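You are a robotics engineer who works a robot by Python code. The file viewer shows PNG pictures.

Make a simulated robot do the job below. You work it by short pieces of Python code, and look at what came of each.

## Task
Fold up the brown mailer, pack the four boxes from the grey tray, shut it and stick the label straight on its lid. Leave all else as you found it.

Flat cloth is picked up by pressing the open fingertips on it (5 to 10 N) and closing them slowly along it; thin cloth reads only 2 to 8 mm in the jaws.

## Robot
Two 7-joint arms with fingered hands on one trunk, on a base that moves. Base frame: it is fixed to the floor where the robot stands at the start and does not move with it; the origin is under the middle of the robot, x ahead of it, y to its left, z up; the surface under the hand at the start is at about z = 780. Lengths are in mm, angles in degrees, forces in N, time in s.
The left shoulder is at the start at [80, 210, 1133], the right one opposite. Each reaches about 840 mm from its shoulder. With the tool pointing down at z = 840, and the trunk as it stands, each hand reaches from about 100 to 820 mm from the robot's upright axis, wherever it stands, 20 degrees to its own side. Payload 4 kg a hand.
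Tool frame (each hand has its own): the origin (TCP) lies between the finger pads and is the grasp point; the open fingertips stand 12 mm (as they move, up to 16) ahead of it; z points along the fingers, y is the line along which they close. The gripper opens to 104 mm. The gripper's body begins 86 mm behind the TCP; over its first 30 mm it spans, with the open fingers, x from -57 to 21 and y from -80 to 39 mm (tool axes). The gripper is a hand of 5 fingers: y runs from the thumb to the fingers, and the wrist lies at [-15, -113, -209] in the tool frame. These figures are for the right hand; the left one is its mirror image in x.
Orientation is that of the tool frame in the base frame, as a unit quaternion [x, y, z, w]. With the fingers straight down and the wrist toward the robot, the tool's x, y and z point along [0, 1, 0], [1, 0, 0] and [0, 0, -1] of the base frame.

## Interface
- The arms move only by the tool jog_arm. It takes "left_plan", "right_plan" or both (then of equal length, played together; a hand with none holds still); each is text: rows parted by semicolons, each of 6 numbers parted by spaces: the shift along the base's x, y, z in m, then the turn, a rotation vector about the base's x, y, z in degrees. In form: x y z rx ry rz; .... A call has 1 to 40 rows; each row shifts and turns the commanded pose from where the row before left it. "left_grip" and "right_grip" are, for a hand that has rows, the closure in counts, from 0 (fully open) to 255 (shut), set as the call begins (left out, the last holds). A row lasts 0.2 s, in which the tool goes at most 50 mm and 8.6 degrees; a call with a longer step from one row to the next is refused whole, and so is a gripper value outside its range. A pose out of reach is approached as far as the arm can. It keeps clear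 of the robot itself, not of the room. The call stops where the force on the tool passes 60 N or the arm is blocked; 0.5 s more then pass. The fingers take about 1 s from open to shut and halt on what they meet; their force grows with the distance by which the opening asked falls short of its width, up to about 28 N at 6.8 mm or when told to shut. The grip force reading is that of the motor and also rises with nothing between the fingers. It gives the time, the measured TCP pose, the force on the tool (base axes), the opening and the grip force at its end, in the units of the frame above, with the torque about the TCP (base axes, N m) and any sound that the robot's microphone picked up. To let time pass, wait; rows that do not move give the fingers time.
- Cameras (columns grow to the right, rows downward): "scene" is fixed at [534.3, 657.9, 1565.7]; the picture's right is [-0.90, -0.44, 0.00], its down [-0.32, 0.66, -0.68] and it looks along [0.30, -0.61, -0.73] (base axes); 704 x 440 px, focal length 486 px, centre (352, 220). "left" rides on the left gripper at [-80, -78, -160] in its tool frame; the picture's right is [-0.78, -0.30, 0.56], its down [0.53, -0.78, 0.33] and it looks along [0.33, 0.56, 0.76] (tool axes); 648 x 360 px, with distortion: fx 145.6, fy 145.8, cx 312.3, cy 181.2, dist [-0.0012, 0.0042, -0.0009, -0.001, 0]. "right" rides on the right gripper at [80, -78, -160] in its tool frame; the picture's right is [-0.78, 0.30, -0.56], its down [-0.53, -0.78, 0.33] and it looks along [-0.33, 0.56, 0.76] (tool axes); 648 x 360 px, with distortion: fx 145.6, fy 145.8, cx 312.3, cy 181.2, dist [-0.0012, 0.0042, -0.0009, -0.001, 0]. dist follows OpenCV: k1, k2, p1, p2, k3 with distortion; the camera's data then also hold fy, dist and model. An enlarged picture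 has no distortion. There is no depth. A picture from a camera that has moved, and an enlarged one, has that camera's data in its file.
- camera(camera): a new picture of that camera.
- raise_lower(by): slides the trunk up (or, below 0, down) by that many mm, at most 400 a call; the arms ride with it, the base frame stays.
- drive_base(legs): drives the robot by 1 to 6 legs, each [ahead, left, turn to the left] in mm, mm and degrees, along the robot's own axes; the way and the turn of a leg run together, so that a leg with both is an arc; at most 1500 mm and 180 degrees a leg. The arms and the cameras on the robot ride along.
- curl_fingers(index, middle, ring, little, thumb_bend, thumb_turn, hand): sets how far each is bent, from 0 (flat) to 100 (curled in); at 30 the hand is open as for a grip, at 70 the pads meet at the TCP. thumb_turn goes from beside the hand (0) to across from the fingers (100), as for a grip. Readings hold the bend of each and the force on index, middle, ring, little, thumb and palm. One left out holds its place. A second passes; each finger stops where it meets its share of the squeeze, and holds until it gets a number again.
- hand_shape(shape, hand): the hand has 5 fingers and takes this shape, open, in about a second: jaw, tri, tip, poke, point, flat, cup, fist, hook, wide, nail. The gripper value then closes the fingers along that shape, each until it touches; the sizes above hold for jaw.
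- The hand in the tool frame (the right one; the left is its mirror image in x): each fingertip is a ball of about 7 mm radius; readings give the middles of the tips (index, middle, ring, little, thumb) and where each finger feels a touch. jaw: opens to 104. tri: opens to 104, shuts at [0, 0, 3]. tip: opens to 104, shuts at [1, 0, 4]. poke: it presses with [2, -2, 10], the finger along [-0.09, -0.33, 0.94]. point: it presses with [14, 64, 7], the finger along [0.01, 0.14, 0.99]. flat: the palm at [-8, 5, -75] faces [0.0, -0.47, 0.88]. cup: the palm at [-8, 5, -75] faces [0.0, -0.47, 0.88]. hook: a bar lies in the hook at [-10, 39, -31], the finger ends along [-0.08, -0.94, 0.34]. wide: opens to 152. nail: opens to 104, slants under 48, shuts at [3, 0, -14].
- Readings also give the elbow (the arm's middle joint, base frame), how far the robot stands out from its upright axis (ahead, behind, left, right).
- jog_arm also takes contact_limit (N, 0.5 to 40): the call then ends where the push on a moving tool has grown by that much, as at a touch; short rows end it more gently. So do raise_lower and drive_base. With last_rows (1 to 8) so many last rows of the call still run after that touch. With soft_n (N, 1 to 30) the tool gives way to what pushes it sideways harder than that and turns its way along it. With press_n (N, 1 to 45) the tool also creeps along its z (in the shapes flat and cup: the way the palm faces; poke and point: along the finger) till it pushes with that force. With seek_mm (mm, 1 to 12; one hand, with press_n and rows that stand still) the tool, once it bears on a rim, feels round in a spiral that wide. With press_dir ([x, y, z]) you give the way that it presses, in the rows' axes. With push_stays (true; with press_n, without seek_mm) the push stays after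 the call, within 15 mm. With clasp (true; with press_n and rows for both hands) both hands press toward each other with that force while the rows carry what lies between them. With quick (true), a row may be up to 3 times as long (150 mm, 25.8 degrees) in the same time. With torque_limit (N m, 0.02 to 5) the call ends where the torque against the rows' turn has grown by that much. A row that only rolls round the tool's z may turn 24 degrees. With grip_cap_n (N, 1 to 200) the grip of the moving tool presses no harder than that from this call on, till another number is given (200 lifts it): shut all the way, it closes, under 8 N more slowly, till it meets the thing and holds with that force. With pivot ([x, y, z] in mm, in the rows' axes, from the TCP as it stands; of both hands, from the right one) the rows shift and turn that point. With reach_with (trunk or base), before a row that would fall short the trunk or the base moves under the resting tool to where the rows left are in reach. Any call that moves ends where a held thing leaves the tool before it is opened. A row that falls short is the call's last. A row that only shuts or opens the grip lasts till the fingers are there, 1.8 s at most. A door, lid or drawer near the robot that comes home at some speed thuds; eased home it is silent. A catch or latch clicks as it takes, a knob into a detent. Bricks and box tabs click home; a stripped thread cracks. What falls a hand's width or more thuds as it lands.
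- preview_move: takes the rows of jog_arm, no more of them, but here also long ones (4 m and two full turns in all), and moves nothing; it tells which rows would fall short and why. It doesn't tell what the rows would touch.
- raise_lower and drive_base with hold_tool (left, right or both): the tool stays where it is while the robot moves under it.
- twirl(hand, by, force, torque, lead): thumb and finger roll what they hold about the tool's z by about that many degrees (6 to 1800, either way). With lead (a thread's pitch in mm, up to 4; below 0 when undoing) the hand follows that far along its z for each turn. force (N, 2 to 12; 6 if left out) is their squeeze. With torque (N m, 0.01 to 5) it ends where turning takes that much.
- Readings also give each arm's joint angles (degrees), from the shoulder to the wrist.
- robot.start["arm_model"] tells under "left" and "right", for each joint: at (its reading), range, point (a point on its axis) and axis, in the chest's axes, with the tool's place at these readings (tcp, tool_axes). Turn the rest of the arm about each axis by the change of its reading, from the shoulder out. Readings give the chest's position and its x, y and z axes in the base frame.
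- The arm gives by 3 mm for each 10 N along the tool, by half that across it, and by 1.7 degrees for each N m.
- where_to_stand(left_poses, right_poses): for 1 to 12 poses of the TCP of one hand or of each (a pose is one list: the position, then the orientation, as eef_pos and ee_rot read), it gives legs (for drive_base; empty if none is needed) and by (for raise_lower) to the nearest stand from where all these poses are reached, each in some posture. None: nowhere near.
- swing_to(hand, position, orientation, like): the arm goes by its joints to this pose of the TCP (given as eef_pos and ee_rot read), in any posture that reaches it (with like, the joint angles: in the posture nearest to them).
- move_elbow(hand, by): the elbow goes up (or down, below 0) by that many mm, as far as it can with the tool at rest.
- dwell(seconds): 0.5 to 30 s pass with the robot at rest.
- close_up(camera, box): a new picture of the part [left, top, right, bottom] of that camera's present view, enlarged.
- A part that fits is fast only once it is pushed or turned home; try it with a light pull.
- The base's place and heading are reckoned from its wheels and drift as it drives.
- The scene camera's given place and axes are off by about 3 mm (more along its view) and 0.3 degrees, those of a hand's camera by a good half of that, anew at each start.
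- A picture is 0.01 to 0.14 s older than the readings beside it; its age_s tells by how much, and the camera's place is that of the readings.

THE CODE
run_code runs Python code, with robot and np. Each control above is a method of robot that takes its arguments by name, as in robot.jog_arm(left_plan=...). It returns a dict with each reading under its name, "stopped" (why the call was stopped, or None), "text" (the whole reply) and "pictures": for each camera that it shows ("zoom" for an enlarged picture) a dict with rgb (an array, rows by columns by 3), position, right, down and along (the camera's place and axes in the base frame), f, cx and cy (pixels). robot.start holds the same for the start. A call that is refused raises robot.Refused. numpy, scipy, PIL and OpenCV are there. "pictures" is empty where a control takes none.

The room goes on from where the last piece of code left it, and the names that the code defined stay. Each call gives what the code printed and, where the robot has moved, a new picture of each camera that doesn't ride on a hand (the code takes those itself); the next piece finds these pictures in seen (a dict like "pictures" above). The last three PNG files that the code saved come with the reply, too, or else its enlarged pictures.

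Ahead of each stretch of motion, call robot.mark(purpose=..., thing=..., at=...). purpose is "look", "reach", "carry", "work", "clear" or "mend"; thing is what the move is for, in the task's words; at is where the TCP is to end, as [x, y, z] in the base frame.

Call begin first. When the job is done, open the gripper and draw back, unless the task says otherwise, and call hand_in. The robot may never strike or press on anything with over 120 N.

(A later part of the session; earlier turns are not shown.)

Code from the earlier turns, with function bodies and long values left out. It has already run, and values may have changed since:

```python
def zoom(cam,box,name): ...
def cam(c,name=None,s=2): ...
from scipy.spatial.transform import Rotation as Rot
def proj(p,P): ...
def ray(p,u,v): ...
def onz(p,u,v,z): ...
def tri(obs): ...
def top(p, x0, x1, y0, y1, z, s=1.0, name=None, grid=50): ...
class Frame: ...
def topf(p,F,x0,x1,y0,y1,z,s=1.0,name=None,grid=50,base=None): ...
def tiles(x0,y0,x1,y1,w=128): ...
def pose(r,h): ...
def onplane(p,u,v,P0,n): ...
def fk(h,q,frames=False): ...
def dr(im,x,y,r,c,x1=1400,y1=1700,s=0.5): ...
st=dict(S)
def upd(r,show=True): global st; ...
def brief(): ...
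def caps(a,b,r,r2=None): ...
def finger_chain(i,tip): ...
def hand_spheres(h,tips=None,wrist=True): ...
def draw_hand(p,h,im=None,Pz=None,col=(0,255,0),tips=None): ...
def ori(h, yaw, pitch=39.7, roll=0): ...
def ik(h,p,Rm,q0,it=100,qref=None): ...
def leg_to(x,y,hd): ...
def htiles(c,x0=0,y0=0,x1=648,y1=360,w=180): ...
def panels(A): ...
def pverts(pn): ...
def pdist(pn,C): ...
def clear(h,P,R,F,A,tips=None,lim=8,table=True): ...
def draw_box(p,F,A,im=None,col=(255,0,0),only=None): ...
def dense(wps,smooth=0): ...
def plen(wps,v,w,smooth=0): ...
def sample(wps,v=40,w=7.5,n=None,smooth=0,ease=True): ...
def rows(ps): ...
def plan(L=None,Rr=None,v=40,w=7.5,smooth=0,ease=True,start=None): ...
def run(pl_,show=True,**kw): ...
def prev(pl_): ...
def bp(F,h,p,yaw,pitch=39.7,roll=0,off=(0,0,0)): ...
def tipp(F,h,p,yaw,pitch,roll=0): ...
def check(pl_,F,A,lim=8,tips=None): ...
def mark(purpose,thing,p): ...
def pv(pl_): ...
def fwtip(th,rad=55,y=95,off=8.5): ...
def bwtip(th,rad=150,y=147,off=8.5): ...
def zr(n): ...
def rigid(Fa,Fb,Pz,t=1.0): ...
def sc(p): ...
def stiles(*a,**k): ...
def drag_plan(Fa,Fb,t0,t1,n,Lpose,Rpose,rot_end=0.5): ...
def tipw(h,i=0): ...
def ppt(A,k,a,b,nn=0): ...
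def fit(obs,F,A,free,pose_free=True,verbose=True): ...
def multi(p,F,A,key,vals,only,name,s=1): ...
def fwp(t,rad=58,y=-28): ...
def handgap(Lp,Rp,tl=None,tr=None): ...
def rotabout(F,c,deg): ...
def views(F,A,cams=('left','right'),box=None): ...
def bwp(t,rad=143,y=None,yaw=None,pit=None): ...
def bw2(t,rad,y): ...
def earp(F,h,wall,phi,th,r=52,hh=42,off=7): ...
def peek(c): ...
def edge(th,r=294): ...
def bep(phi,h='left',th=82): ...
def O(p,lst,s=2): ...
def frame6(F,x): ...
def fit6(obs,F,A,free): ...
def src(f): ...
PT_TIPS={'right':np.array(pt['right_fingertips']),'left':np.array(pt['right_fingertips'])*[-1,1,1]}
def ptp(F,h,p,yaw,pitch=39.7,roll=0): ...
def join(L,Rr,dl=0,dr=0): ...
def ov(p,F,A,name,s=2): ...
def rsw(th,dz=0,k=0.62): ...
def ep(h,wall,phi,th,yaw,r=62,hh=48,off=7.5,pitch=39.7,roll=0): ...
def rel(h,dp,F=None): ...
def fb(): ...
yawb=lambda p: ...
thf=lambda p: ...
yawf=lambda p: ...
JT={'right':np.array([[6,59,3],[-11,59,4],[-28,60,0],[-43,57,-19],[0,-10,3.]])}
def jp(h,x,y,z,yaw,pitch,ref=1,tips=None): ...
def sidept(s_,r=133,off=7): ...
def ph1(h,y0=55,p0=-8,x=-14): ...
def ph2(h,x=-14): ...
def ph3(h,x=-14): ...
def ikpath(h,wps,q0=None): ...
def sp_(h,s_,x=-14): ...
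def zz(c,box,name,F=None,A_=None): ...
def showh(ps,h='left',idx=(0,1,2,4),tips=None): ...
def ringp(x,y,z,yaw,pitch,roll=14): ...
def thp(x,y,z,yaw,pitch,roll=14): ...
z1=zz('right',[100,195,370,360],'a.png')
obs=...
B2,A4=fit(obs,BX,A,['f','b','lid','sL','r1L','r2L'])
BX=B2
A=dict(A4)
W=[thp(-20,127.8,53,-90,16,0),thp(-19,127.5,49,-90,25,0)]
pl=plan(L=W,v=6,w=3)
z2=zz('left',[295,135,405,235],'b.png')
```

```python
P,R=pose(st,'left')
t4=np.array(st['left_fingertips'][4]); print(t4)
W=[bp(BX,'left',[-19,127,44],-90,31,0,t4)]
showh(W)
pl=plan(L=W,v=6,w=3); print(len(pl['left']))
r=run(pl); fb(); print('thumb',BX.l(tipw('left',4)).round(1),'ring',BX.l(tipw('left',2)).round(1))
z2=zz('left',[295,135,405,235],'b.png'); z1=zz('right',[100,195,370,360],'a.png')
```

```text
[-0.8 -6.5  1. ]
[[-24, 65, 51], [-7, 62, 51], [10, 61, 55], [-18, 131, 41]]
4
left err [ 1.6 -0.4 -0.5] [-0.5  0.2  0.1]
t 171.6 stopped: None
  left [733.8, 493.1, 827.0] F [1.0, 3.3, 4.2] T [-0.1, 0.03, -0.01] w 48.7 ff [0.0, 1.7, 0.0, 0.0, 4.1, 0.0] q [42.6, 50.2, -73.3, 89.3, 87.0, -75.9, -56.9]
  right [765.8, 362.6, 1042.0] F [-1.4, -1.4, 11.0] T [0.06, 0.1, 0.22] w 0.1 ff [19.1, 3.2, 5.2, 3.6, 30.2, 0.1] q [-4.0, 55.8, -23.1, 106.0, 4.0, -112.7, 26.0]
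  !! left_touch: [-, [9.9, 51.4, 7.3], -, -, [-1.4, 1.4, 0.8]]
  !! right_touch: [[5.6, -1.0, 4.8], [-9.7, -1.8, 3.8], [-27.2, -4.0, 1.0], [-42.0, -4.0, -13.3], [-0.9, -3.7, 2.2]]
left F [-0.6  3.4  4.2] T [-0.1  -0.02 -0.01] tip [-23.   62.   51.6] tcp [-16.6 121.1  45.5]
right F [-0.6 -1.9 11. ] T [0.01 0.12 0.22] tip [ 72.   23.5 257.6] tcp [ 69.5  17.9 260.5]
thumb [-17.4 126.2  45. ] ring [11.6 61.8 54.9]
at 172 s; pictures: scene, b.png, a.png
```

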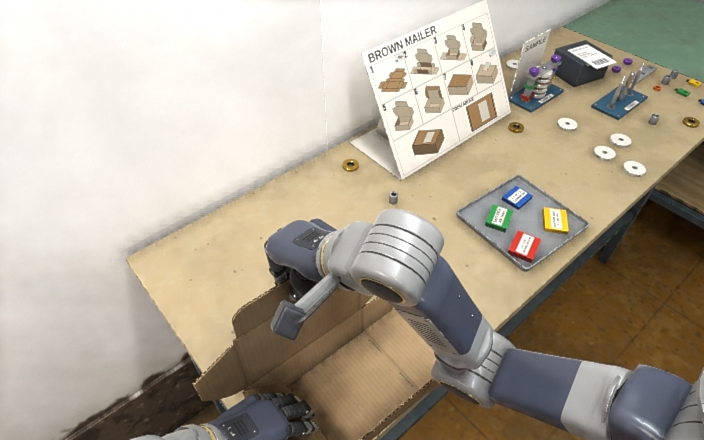

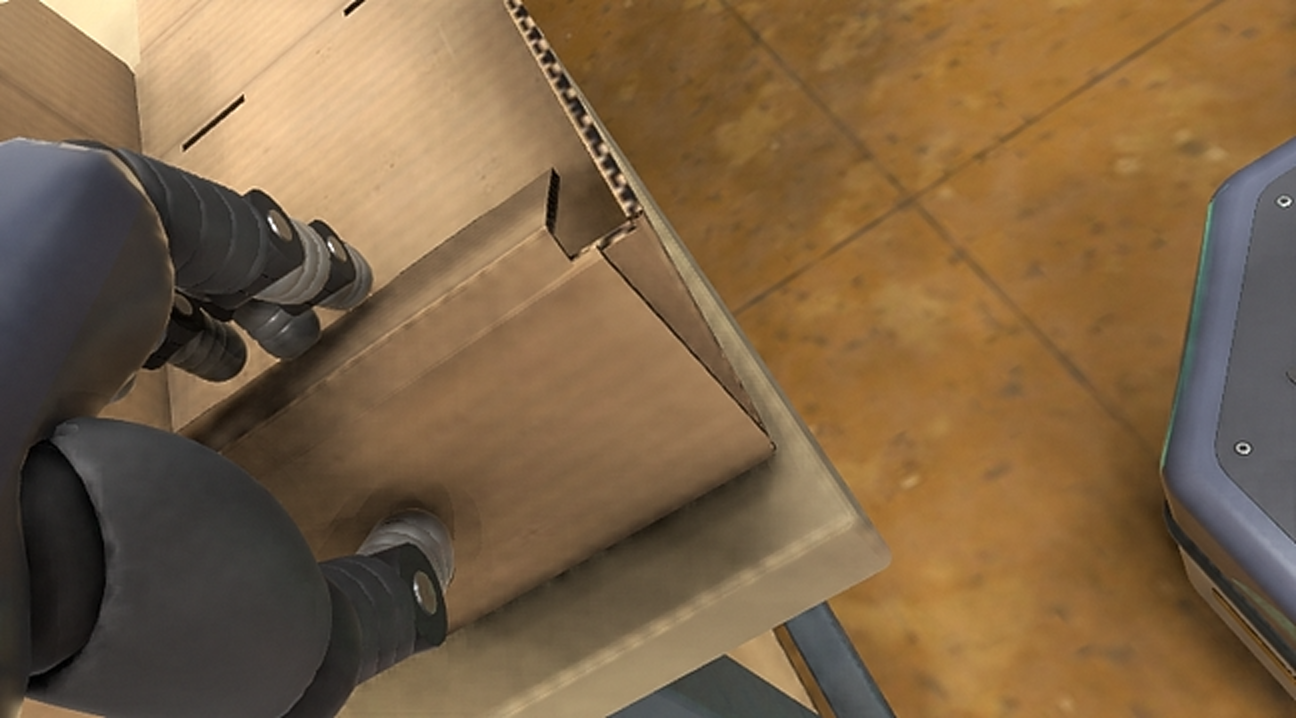

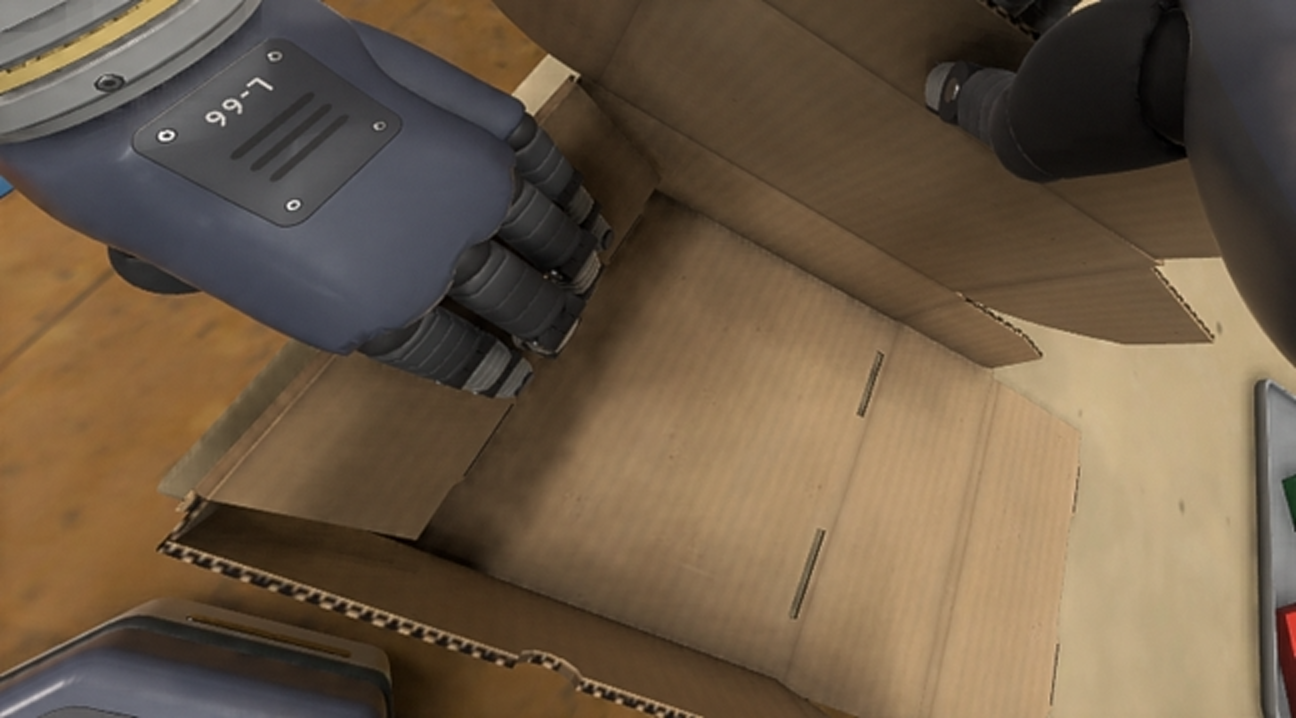

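```python
mark('work','brown mailer: press the left inner wall out against the ears',pose(st,'left')[0])
r=upd(robot.curl_fingers(hand='left',index=70,middle=70,ring=70,little=70)); fb()
print(st['left_fingertips'],st['left_bend'],st['left_grip_force'])
print([l for l in r['text'].split('\n') if 'sound' in l.lower() or 'heard' in l.lower() or 'click' in l.lower()])
print([BX.l(tipw('left',i)).round() for i in range(5)])
z2=zz('left',[295,135,405,235],'b.png'); z1=zz('right',[100,195,370,360],'a.png')
```

```text
t 172.9 stopped: None
  left [731.8, 490.6, 824.7] F [-1.1, -6.4, -0.3] T [0.11, 0.02, -0.18] w 15.0 ff [3.0, 0.0, 1.0, 4.4, 1.9, 0.0] q [42.2, 50.1, -73.5, 89.1, 86.9, -75.6, -57.0]
  right [767.2, 363.9, 1041.2] F [1.6, 3.2, 12.3] T [-0.02, 0.09, 0.16] w 0.1 ff [19.2, 3.1, 4.8, 3.0, 28.9, 0.0] q [-4.1, 55.9, -23.2, 106.0, 4.0, -112.7, 26.2]
  !! left_touch: [[-6.8, 11.1, 6.1], -, [29.8, 10.8, 0.5], [45.4, 10.8, -10.1], [0.5, -6.7, 3.5]]
  !! right_touch: [[6.6, -0.6, 4.4], [-9.8, -2.9, 4.1], [-26.9, -3.2, -0.6], [-42.0, -5.3, -13.1], [-0.3, -3.6, 4.0]]
left F [ 1.8 -6.2 -0.3] T [ 0.09  0.07 -0.18] tip [-23.9 101.5  39.7] tcp [-17.3 118.   43.2]
right F [ 0.   3.6 12.3] T [-0.06  0.07  0.16] tip [ 72.6  25.3 256.8] tcp [ 70.2  19.7 259.7]
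[[-6.5, 15.7, 6.1], [11.9, 38.0, 3.6], [29.0, 17.0, 0.4], [44.6, 15.4, -10.6], [0.9, -11.5, 3.1]] [60.0, 46.0, 63.0, 64.0, 67.0, 100.0] 5.2
[]
[array([-24., 102.,  40.]), array([-6., 80., 46.]), array([ 12., 101.,  45.]), array([ 27., 104.,  56.]), array([-16., 129.,  38.])]
at 174 s; pictures: scene, b.png, a.png
```

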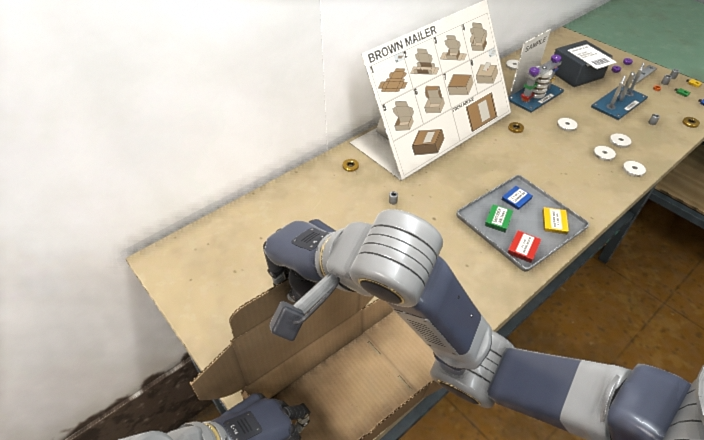

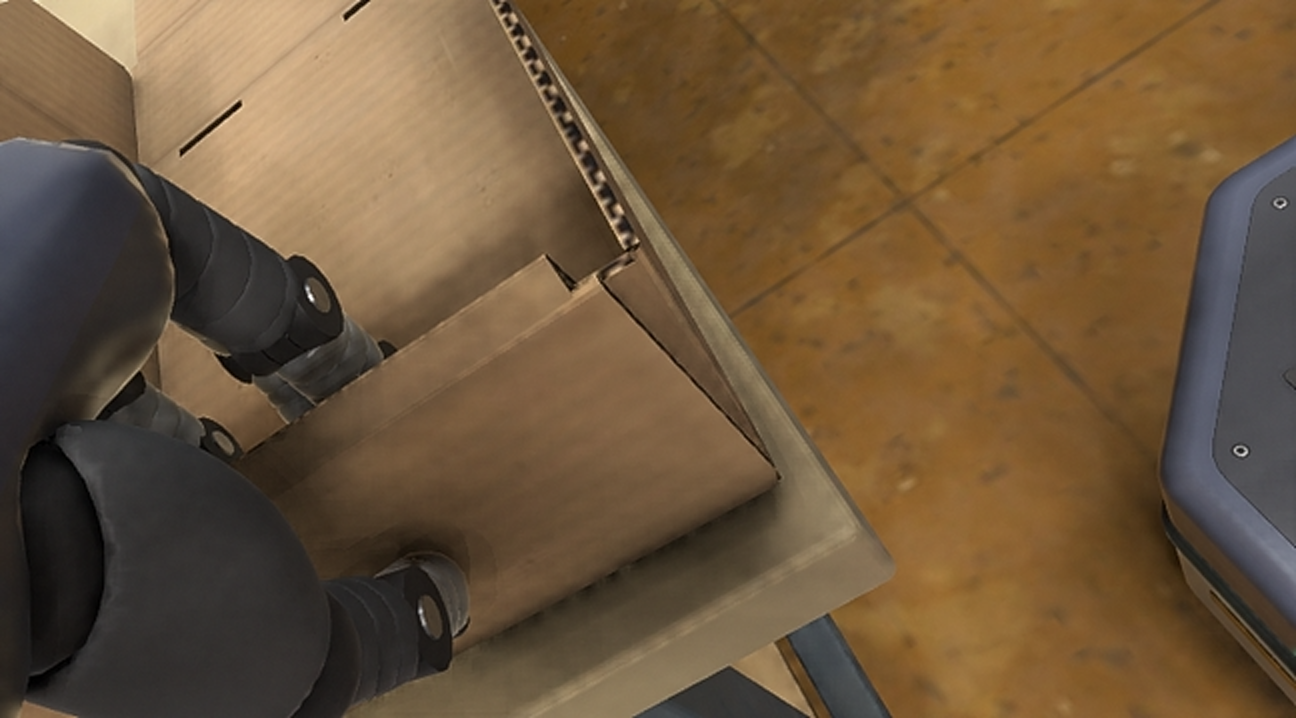

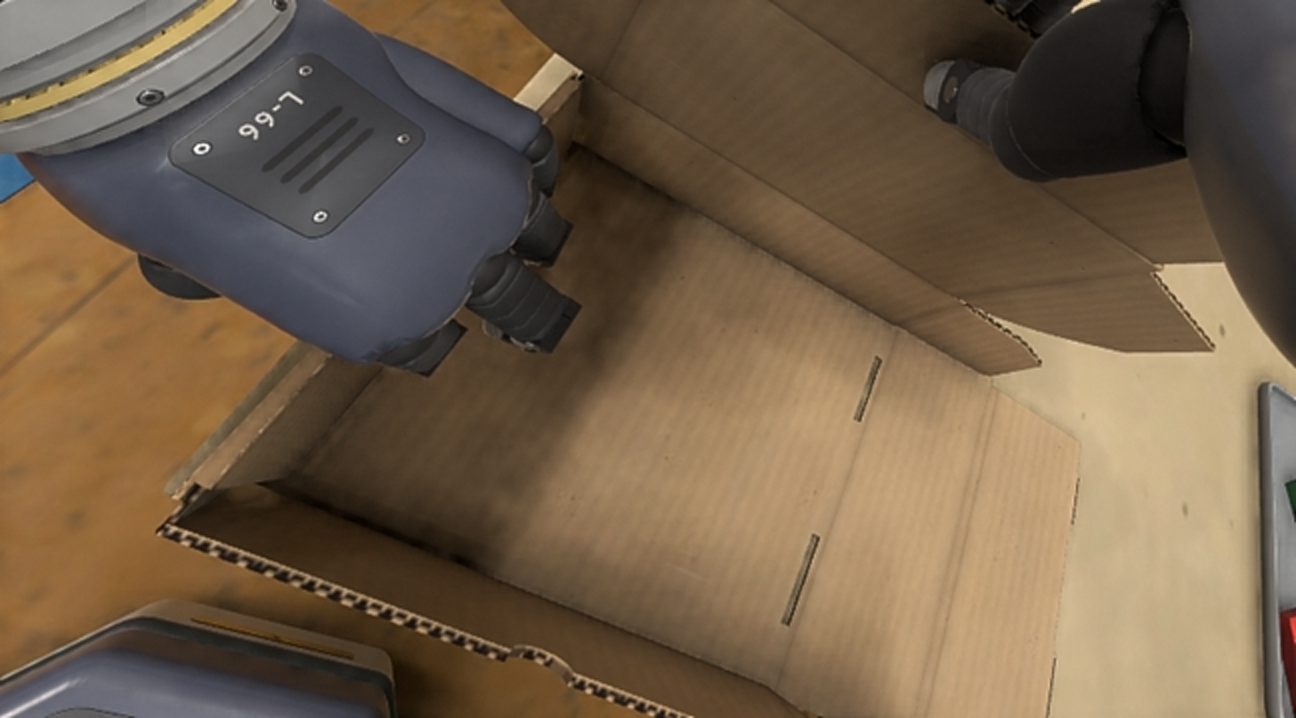

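```python
def snd(r): 
    s=[l for l in r['text'].split('\n') if any(w in l.lower() for w in('sound','heard','click','thud','crack','microphone'))]
    print('SOUND',s,[ (k,v) for k,v in r.items() if 'sound' in k or 'heard' in k])
r=upd(robot.dwell(seconds=0.5)); fb(); snd(r)
print(st['left_fingertips'],st['left_bend'],st['left_grip_force'])
print([BX.l(tipw('left',i)).round() for i in range(5)])
z1=zz('right',[110,270,230,350],'a.png')
```

```text
t 174.0 stopped: None
  left [731.5, 490.1, 824.6] F [-0.8, -8.5, -0.5] T [0.17, -0.01, -0.36] w 9.7 ff [5.3, 0.0, 2.7, 6.9, 7.7, 0.1] q [41.8, 50.4, -73.5, 88.9, 87.2, -75.8, -57.1]
  right [766.7, 365.6, 1041.1] F [2.6, 3.8, 10.6] T [0.02, 0.07, 0.18] w 0.1 ff [18.8, 3.1, 4.5, 2.9, 28.2, 0.1] q [-4.3, 55.9, -23.2, 106.0, 3.9, -112.7, 26.4]
  !! left_touch: [[-3.9, 5.0, 3.6], -, [28.5, 5.1, -2.5], [44.3, 5.6, -10.3], [0.8, -8.9, 6.5]]
  !! right_touch: [[7.0, 0.7, 3.9], [-10.0, -2.3, 3.8], [-27.2, -4.1, -0.1], [-41.2, -5.2, -13.6], [-0.2, -3.8, 2.4]]
left F [ 3.  -8.  -0.5] T [ 0.16  0.07 -0.36] tip [-22.7 107.4  40.1] tcp [-17.4 117.4  43.1]
right F [ 0.7  4.6 10.6] T [-0.01  0.07  0.18] tip [ 72.5  27.1 255.5] tcp [ 69.   21.  259.6]
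SOUND [] []
[[-5.2, 9.4, 4.5], [11.9, 38.0, 3.6], [28.8, 9.8, -2.0], [43.3, 9.2, -10.9], [1.2, -15.0, 4.6]] [68.0, 46.0, 69.0, 69.0, 69.0, 100.0] 11.8
[array([-23., 107.,  40.]), array([-6., 79., 45.]), array([ 11., 108.,  46.]), array([ 26., 110.,  55.]), array([-16., 131.,  36.])]
at 174 s; pictures: scene, a.png
```

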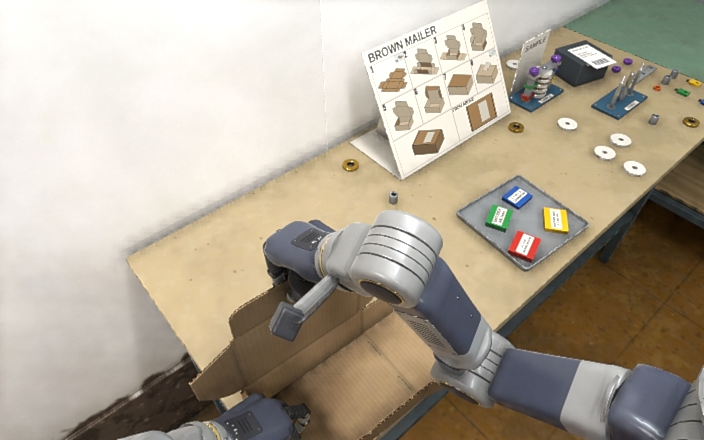

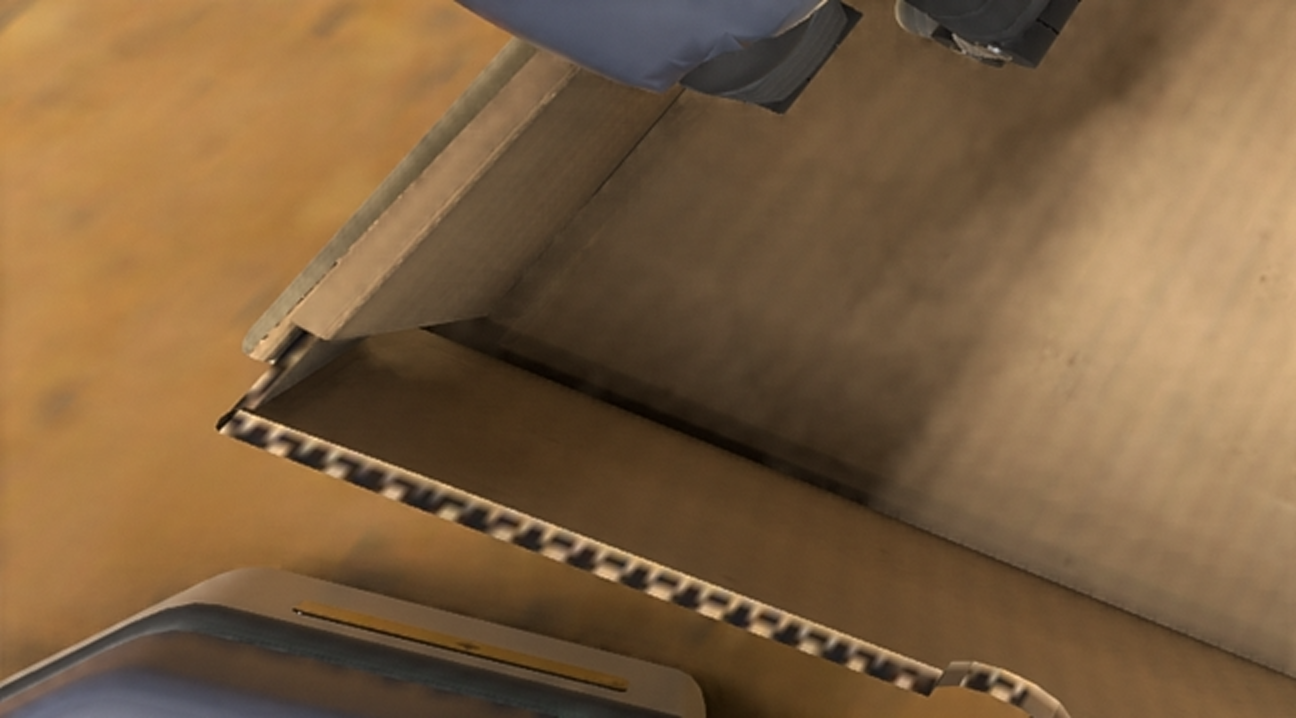

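```python
r=upd(robot.curl_fingers(hand='left',index=76,middle=74,ring=74,little=72,thumb_bend=76)); fb(); snd(r)
print(st['left_fingertips'],st['left_bend'],st['left_grip_force'])
print([BX.l(tipw('left',i)).round() for i in range(5)])
z1=zz('right',[110,270,230,350],'a.png'); z2=zz('left',[295,135,405,235],'b.png'); z3=zz('right',[100,195,370,360],'c.png')
```

```text
t 175.3 stopped: None
  left [730.5, 490.8, 823.8] F [-0.9, -7.4, 0.8] T [0.35, 0.01, -0.51] w 5.4 ff [5.6, 7.6, 7.6, 7.0, 20.4, 0.0] q [41.6, 50.5, -73.5, 88.6, 87.2, -76.1, -57.3]
  right [766.6, 365.7, 1041.1] F [1.5, 4.0, 10.9] T [0.04, 0.05, 0.14] w 0.1 ff [18.4, 2.9, 5.8, 2.9, 28.9, 0.0] q [-4.3, 55.9, -23.2, 106.0, 4.0, -112.7, 26.3]
  !! left_touch: [[-6.3, 3.4, 2.5], [11.9, 2.9, -0.5], [28.2, 2.7, -2.6], [42.1, 4.7, -14.1], [0.3, -7.5, 4.7]]
  !! right_touch: [[6.5, -1.6, 4.3], [-10.0, -2.4, 4.1], [-27.6, -4.4, -0.2], [-41.3, -4.7, -13.9], [0.5, -3.7, 2.5]]
left F [ 2.4 -7.   0.8] T [ 0.31  0.16 -0.51] tip [-24.3 109.9  41.5] tcp [-18.6 117.6  42.3]
right F [-0.4  4.3 10.9] T [0.01 0.06 0.14] tip [ 72.3  27.2 255.5] tcp [ 68.8  21.1 259.6]
SOUND [] []
[[-5.6, 7.6, 2.0], [12.1, 7.0, 0.5], [28.2, 6.4, -2.1], [42.6, 8.6, -12.8], [-0.4, -11.9, 3.9]] [70.0, 71.0, 71.0, 71.0, 70.0, 100.0] 24.3
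[array([-24., 110.,  41.]), array([ -7., 110.,  43.]), array([ 10., 111.,  45.]), array([ 24., 110.,  56.]), array([-19., 129.,  37.])]
at 175 s; pictures: scene, a.png, b.png, c.png
```

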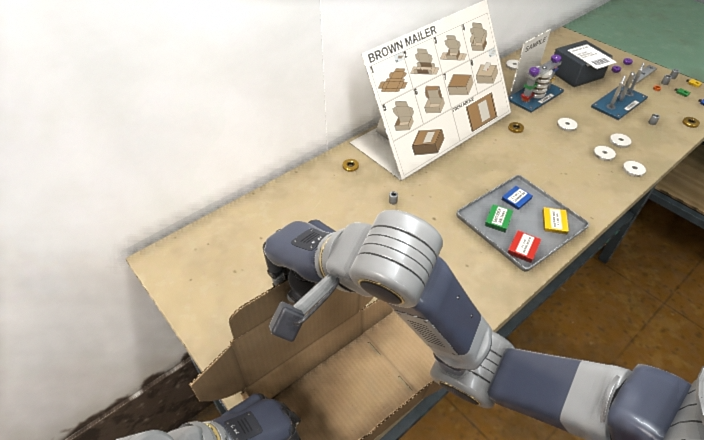

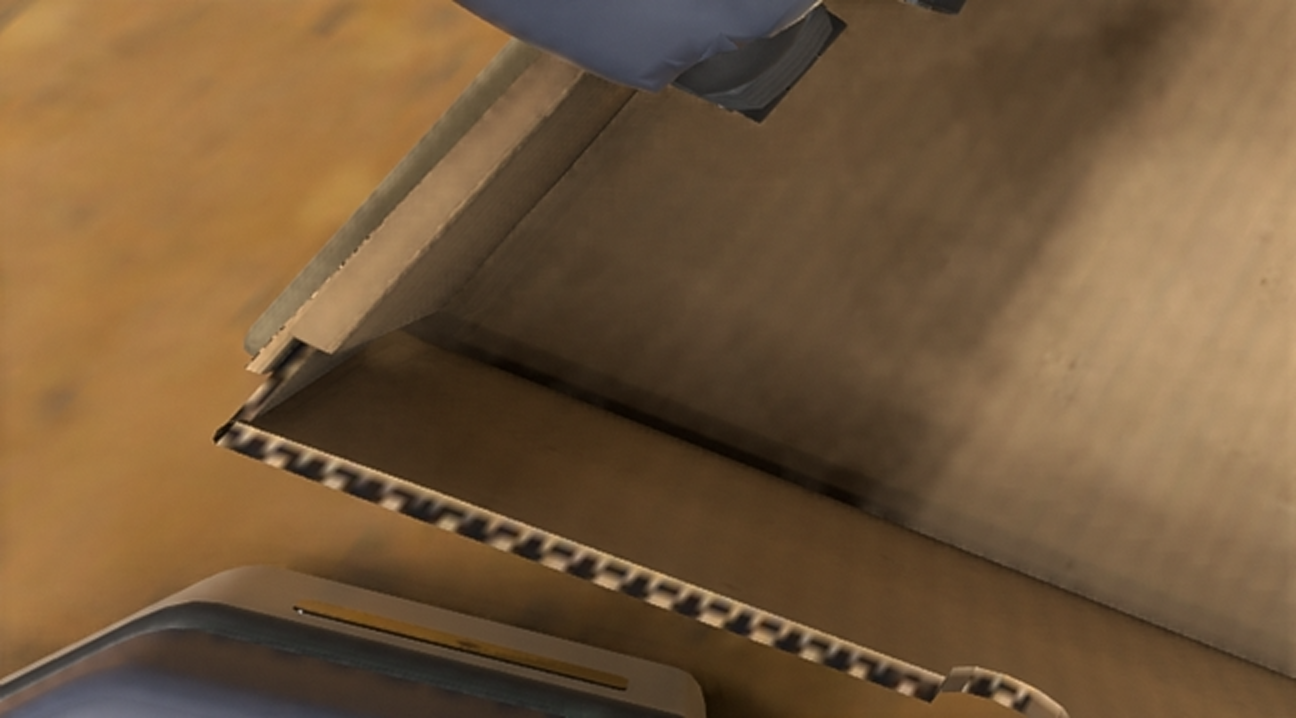

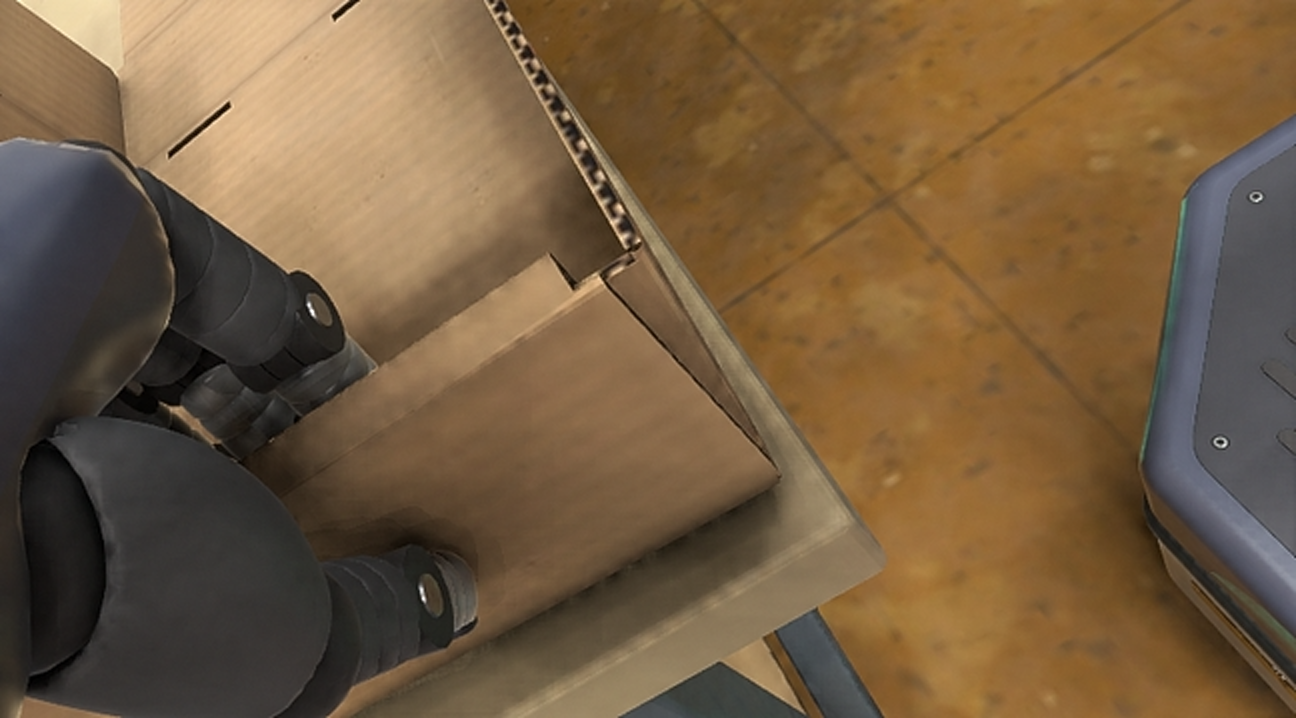

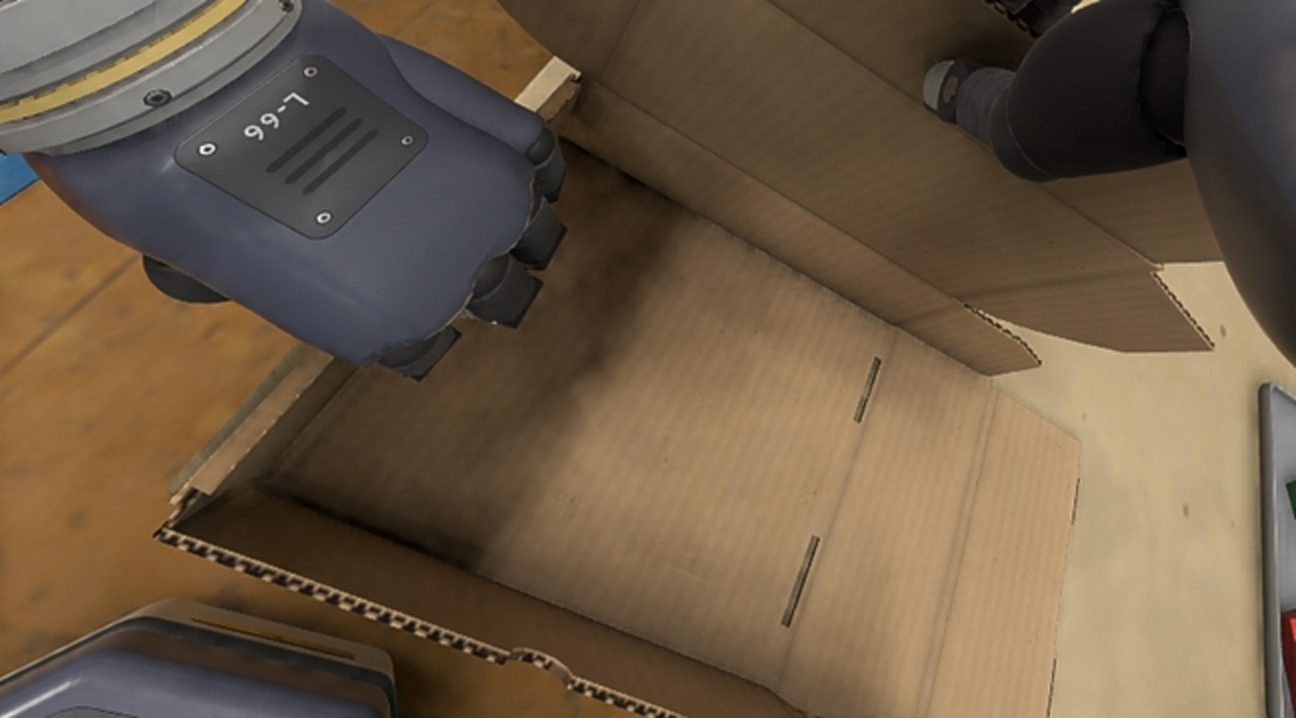

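```python
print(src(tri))
def T2(a,b): return BX.l(tri([(z1,a[0]/2,a[1]/2),(z2,b[0]/2,b[1]/2)])[0] if isinstance(tri([(z1,a[0]/2,a[1]/2),(z2,b[0]/2,b[1]/2)]),tuple) else tri([(z1,a[0]/2,a[1]/2),(z2,b[0]/2,b[1]/2)])).round(1)
print('rim/outer',T2((293,340),(577,289)))
print('rim/inner',T2((333,352),(551,254)))
print('outer top corner',T2((247,369),(604,277)))
print('front wall corner',T2((218,437),(640,246)))
obs=O(z3,[(869,390,'base',40.5,-112),(802,581,'base',-40.5,-112),(1081,441,'inR',72.7,71),(1041,362,'beR',72,58),(1159,265,'lid',150,-107.5)])
obs+=O(z1,[(247,369,'sL',75.3,-78),(222,432,'f',75.3,115.5),(333,352,'inL',0,-73.5),(293,340,'rimL',0,-74)])
obs+=O(z2,[(780,480,'sL',0,-78),(604,277,'sL',75.3,-78),(637,246,'f',75.3,115.5),(200,129,'base',40.5,-112),(551,254,'inL',0,-73.5),(577,289,'rimL',0,-74)])
B2,A4=fit(obs,BX,{**A,'r1L':60,'r2L':120},['f','b','lid','sL','r1L'])
A4['r2L']=271-A4['sL']-A4['r1L']
ov(z1,B2,A4,'a.png');ov(z2,B2,A4,'b.png')
```

```text
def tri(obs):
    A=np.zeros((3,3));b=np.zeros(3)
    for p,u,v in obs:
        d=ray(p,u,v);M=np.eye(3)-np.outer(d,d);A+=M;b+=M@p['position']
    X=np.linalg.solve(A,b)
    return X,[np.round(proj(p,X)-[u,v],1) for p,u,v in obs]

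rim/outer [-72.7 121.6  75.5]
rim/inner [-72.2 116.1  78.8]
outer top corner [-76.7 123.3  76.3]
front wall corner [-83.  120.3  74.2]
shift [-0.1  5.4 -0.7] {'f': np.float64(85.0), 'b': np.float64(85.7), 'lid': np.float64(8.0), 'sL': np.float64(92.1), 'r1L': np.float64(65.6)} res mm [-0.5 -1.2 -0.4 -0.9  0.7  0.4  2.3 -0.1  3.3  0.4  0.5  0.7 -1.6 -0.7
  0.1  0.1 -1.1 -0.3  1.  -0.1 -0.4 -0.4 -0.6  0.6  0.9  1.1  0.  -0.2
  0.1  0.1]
at 175 s; pictures: a.png, b.png
```

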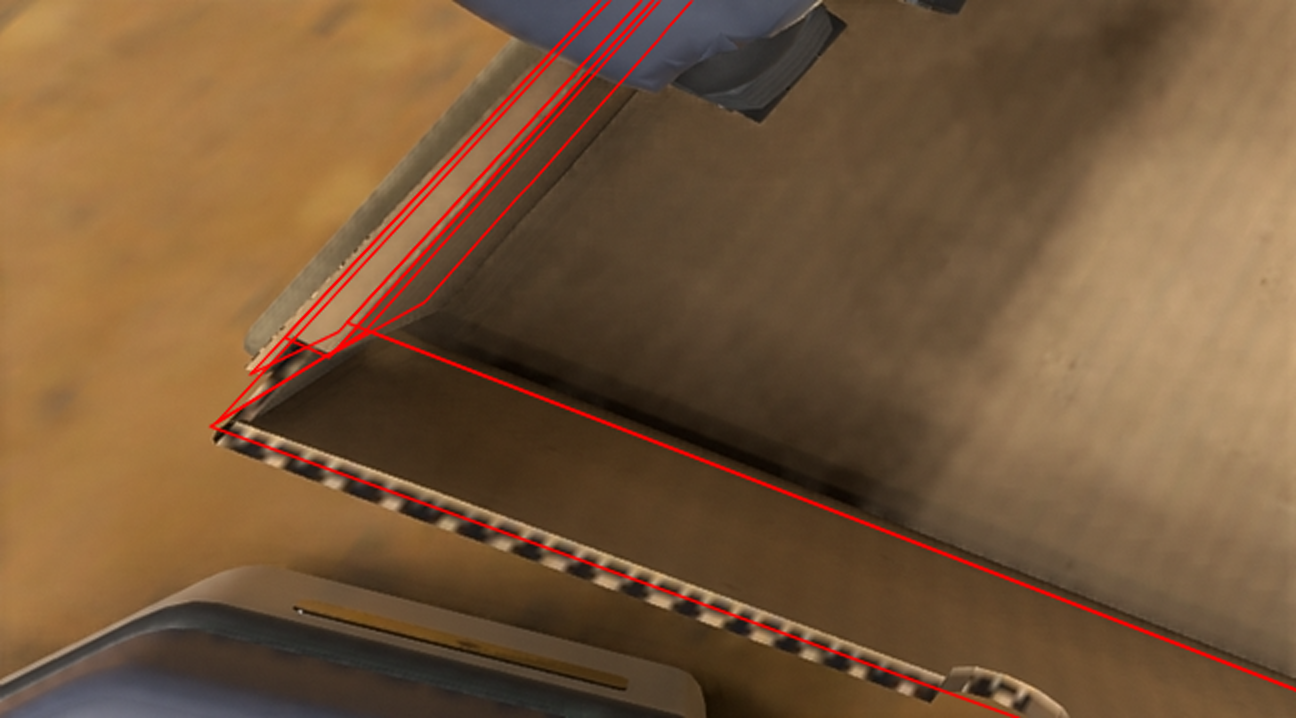

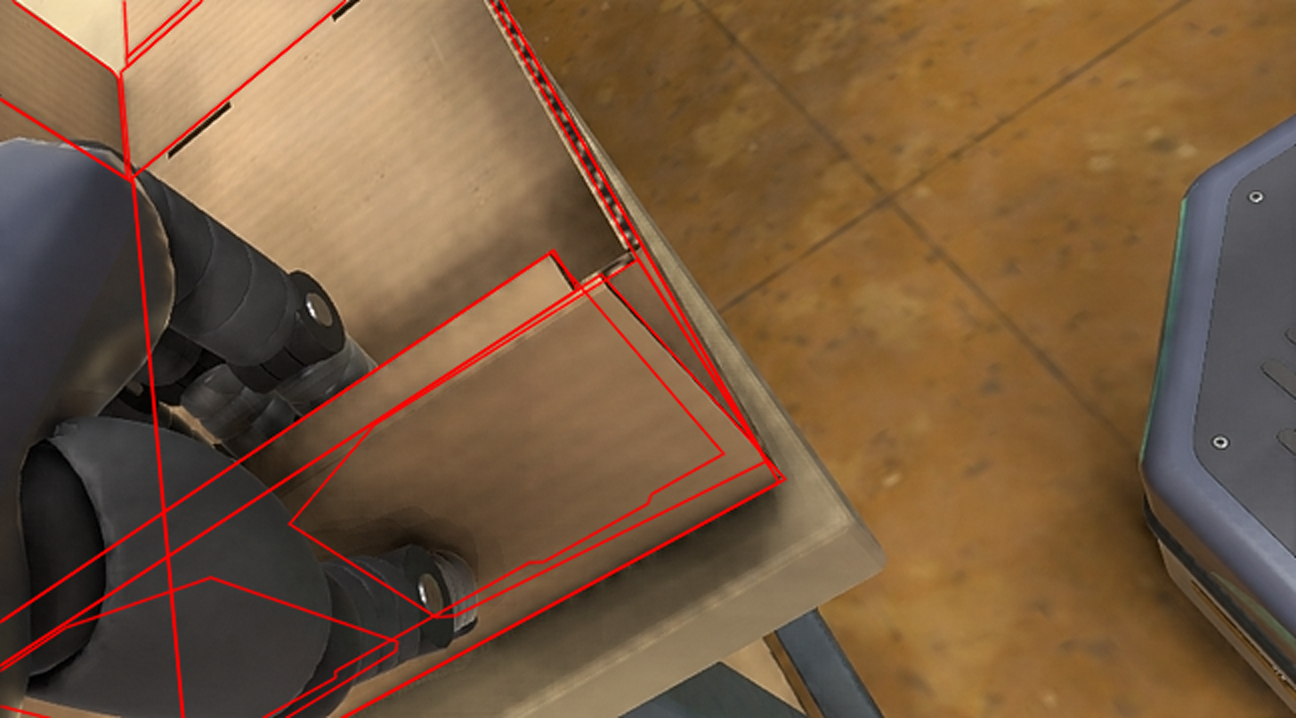

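```python
BX=B2; A=dict(A4)
P,R=pose(st,'left'); c=tipw('left',4); dR=Rot.from_rotvec(BX.wv([1,0,0])*np.radians(12))
tgt=(c+dR.apply(P-c)+BX.wv([0,-1.5,-2.5]),dR*R)
print(BX.l(tgt[0]+tgt[1].apply(st['left_fingertips'][1])),BX.l(tipw('left',1)))
pl=plan(L=[tgt],v=3,w=4)
mark('work','brown mailer: press the left inner wall down into its slots',tgt[0])
r=run(pl); fb(); snd(r)
print([BX.l(tipw('left',i)).round() for i in range(5)])
z1=zz('right',[110,270,230,350],'a.png'); z2=zz('left',[295,135,405,235],'b.png')
```

```text
[ -7.69128879 102.57991861  36.33704717] [ -7.69128879 104.94830533  42.7641274 ]
left err [-0.2 -0.4  3.5] [-0.1 -0.1  0.1]
t 176.5 stopped: None
  left [729.2, 488.2, 822.4] F [-2.4, -3.8, 3.5] T [0.24, 0.07, -0.46] w 4.2 ff [5.4, 8.6, 5.0, 6.6, 20.6, 0.0] q [35.1, 56.6, -75.8, 89.8, 80.0, -78.2, -46.4]
  right [766.2, 365.9, 1041.2] F [2.3, 4.6, 10.1] T [0.03, 0.11, 0.16] w 0.1 ff [18.4, 2.9, 5.9, 2.9, 29.0, 0.0] q [-4.2, 55.8, -23.2, 106.0, 4.0, -112.6, 26.3]
  !! left_touch: [[-4.9, -0.2, 3.9], [7.7, 0.1, -0.5], [27.0, -0.6, -4.3], [39.9, -0.7, -13.9], [-1.3, -9.7, 4.0]]
  !! right_touch: [[6.5, -1.2, 3.9], [-10.4, -1.9, 4.3], [-26.8, -3.7, 0.3], [-40.4, -5.4, -13.3], [-0.1, -4.1, 2.7]]
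left F [-0.4 -4.5  3.5] T [ 0.18  0.17 -0.46] tip [-24.6 105.   38.2] tcp [-19.7 109.1  40.9]
right F [-0.   5.1 10.1] T [-0.02  0.11  0.16] tip [ 71.7  22.7 255.6] tcp [ 68.3  16.5 259.7]
SOUND [] []
[array([-25., 105.,  38.]), array([-11., 104.,  41.]), array([  7., 105.,  45.]), array([ 21., 105.,  55.]), array([-21., 124.,  38.])]
at 176 s; pictures: scene, a.png, b.png
```

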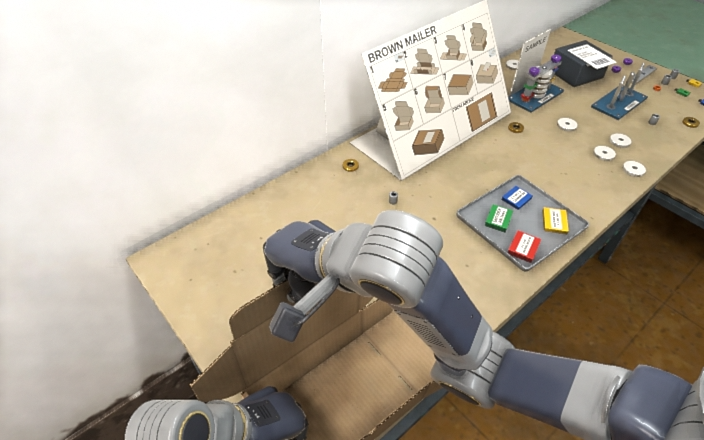

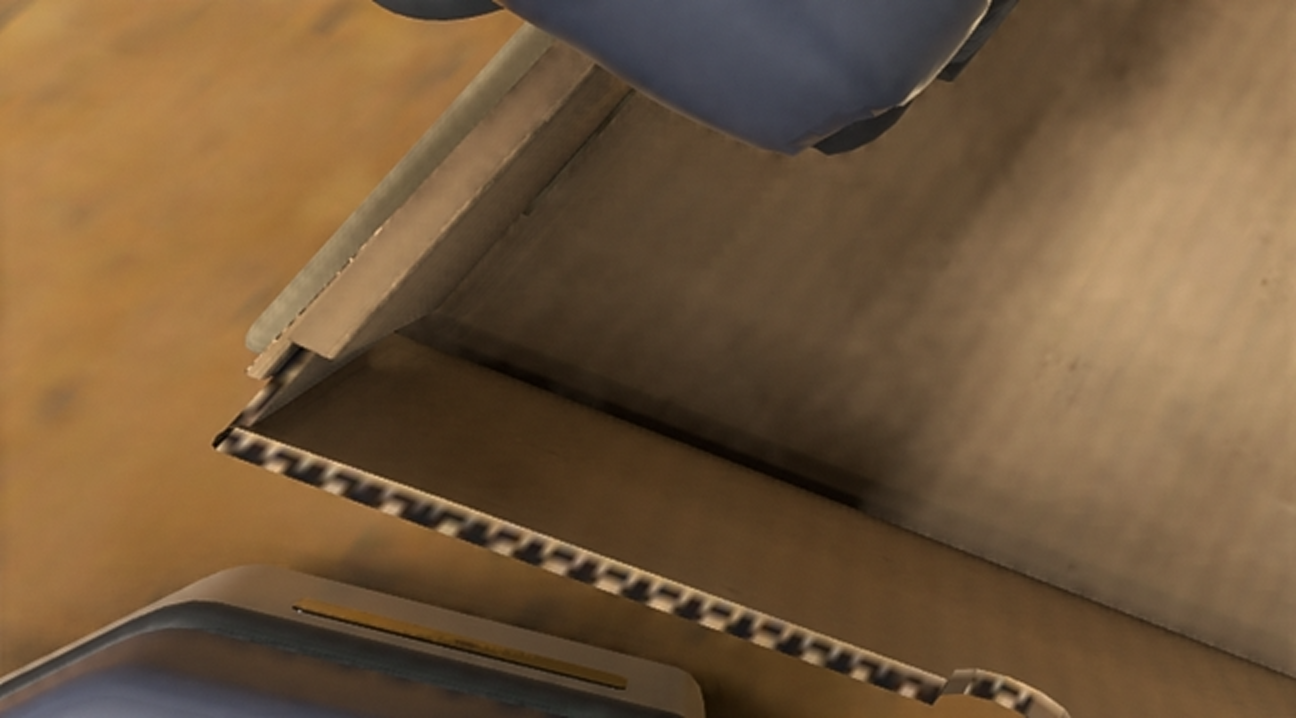

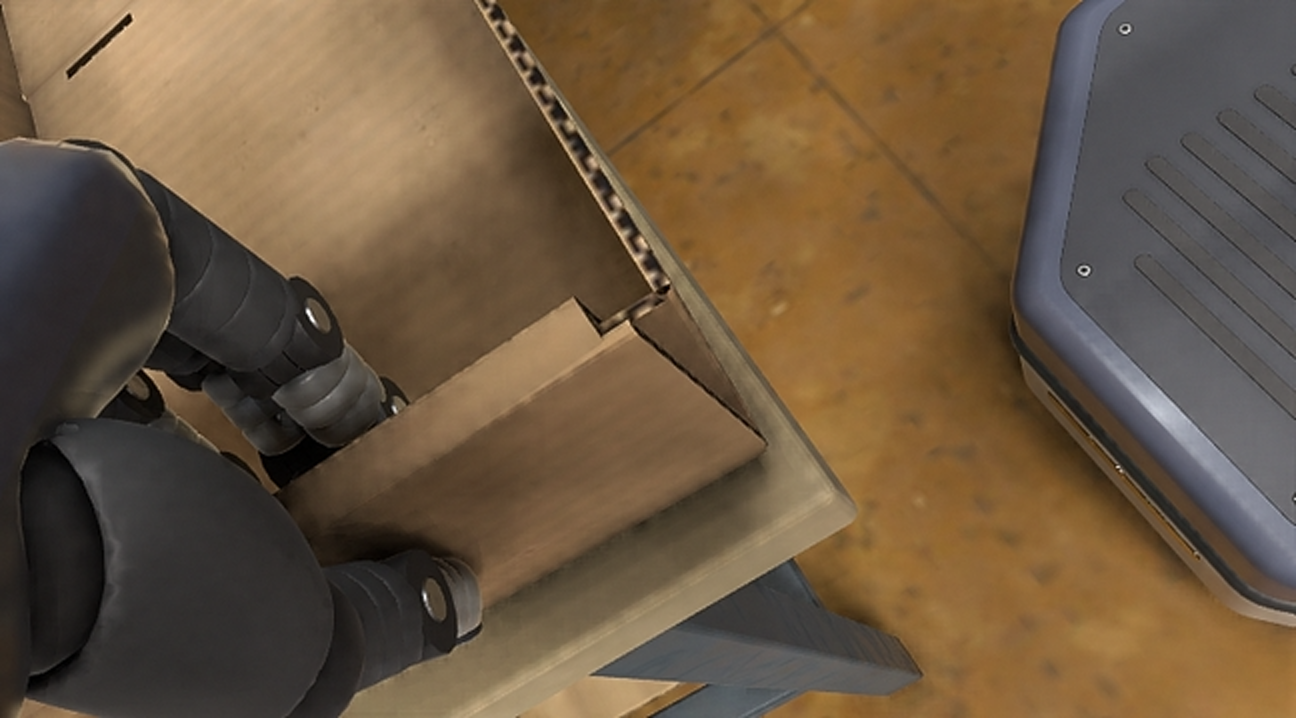

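```python
LP=pose(st,'left')
C=np.array(st['chest position']); Rc=np.array(st['chest axes']).T
def ikq(h,PR,q0=None):
    q,e,a,pts=ik(h,Rc.T@(PR[0]-C),Rc.T@PR[1].as_matrix(),st[h+'_joint angles'] if q0 is None else q0); return q.round(),round(e,1),round(a,1)
for yaw in(30,45,60,75,90):
    for pitch in(15,30,42):
        PR=ptp(BX,'right',[-62,113,85],yaw,pitch)
        c=clear('right',*PR,BX,A,PT_TIPS['right'],6); c={k:v for k,v in c.items() if not k.endswith(('i3','i2'))}
        print(yaw,pitch,handgap(LP,PR,None,PT_TIPS['right']),c,ikq('right',PR))
```

```text
30 15 (27, np.str_('i1'), np.str_('i3')) {} (array([ -6., -21., -33., 128., -19., -49.,   8.]), np.float64(0.0), np.float64(0.0))
30 30 (24, np.str_('palm'), np.str_('i2')) {} (array([ -2.,   1., -42., 129., -12., -85.,  14.]), np.float64(0.0), np.float64(0.0))
30 42 (17, np.str_('palm'), np.str_('i1')) {} (array([  -3.,   20.,  -43.,  124.,    2., -106.,   23.]), np.float64(0.0), np.float64(0.0))
45 15 (27, np.str_('palm'), np.str_('i2')) {} (array([  3., -18., -23., 128.,  20., -55., -29.]), np.float64(0.0), np.float64(0.0))
45 30 (21, np.str_('palm'), np.str_('i1')) {} (array([  8.,   2., -37., 128.,  10., -84.,  -9.]), np.float64(0.0), np.float64(0.0))
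45 42 (16, np.str_('palm'), np.str_('i1')) {} (array([ 33.,  58., -87., 122.,  41., -83.,  40.]), np.float64(0.0), np.float64(0.0))
60 15 (22, np.str_('palm'), np.str_('i1')) {} (array([ 10.,  -7., -18., 121.,  43., -71., -47.]), np.float64(0.0), np.float64(0.0))
60 30 (15, np.str_('i1'), np.str_('r1')) {} (array([ 28.,  11., -49., 122.,  32., -87., -23.]), np.float64(0.0), np.float64(0.0))
60 42 (10, np.str_('palm'), np.str_('r1')) {} (array([ 38.,  62., -86., 118.,  56., -72.,  19.]), np.float64(0.0), np.float64(0.0))
75 15 (11, np.str_('i1'), np.str_('m1')) {'f:t1': 5.8, 'f:t3': 5.1, 'f:t2': 4.6} (array([ 29.,   6., -35., 110.,  57., -82., -56.]), np.float64(0.0), np.float64(0.0))
75 30 (4, np.str_('i1'), np.str_('m1')) {} (array([ 47.,  38., -75., 112.,  61., -74., -24.]), np.float64(0.0), np.float64(0.0))
75 42 (-1, np.str_('palm'), np.str_('m1')) {} (array([ 38.,  64., -84., 110.,  70., -69.,  -5.]), np.float64(0.0), np.float64(0.0))
90 15 (-2, np.str_('i1'), np.str_('m1')) {} (array([ 47.,  31., -66.,  97.,  82., -75., -59.]), np.float64(0.0), np.float64(0.0))
90 30 (-9, np.str_('i1'), np.str_('m1')) {} (array([ 42.,  51., -77., 101.,  81., -70., -40.]), np.float64(0.0), np.float64(0.0))
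90 42 (-13, np.str_('palm'), np.str_('m1')) {} (array([ 35.,  66., -81., 100.,  83., -71., -27.]), np.float64(0.0), np.float64(0.0))
at 176 s; pictures: none, as the robot has not moved
```

```python
P,R=pose(st,'right')
w1=(P+BX.wv([-4,0,30]),R); w2=(P+BX.wv([-10,0,62]),R)
w3=bp(BX,'right',[-50,15,315],22,29)
pre=ptp(BX,'right',[-63,111,112],50,31)
mid=ptp(BX,'right',[-75,75,200],45,31)
a=plan(Rr=[w1,w2,w3],v=32)['right']; a=[a[0]]+a
b=plan(Rr=[mid,pre],v=42,start={'right':a[-1]})['right']
print(len(a),len(b),pv({'right':a+b[1:]}))
print([handgap(LP,x,None,PT_TIPS['right'])[0] for x in b])
check({'right':b},BX,A,10,PT_TIPS['right'])
mark('clear','brown mailer: let go of the lid',w3[0])
r=run({'right':a},right_grip=165); fb(); snd(r)
V=views(BX,A)
```

```text
9 8 every row is in reach
[112, 102, 87, 73, 63, 31, 15, 15]
right err [-0.4 -3.5 -6.1] [-0.1  0.3 -0.6]
t 181.1 stopped: None
  left [731.9, 489.6, 821.9] F [-0.8, 0.9, 5.6] T [0.15, -0.01, -0.12] w 4.9 ff [5.7, 10.4, 3.8, 0.0, 20.6, 0.0] q [35.6, 56.5, -75.7, 90.2, 79.7, -78.2, -46.1]
  right [659.4, 414.3, 1090.4] F [0.0, -0.6, 0.0] T [-0.02, -0.03, -0.04] w 35.6 ff [0.0, 0.1, 0.0, 0.0, 0.1, 0.0] q [23.9, 86.8, -47.9, 122.7, 60.6, -111.6, 59.7]
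  !! left_touch: [[-5.7, 0.1, 3.0], [8.8, -1.2, -0.2], [26.5, -3.5, -4.4], -, [-0.1, -8.9, 3.9]]
left F [-1.1  0.4  5.6] T [ 0.14  0.06 -0.12] tip [-23.9 106.9  38. ] tcp [-18.  111.6  40.4]
right F [ 0.3 -0.5  0. ] T [-0.   -0.04 -0.04] tip [-27.7  26.2 309.5] tcp [-48.8  11.7 308.9]
SOUND [] []
at 181 s; pictures: scene, left.png, right.png
```

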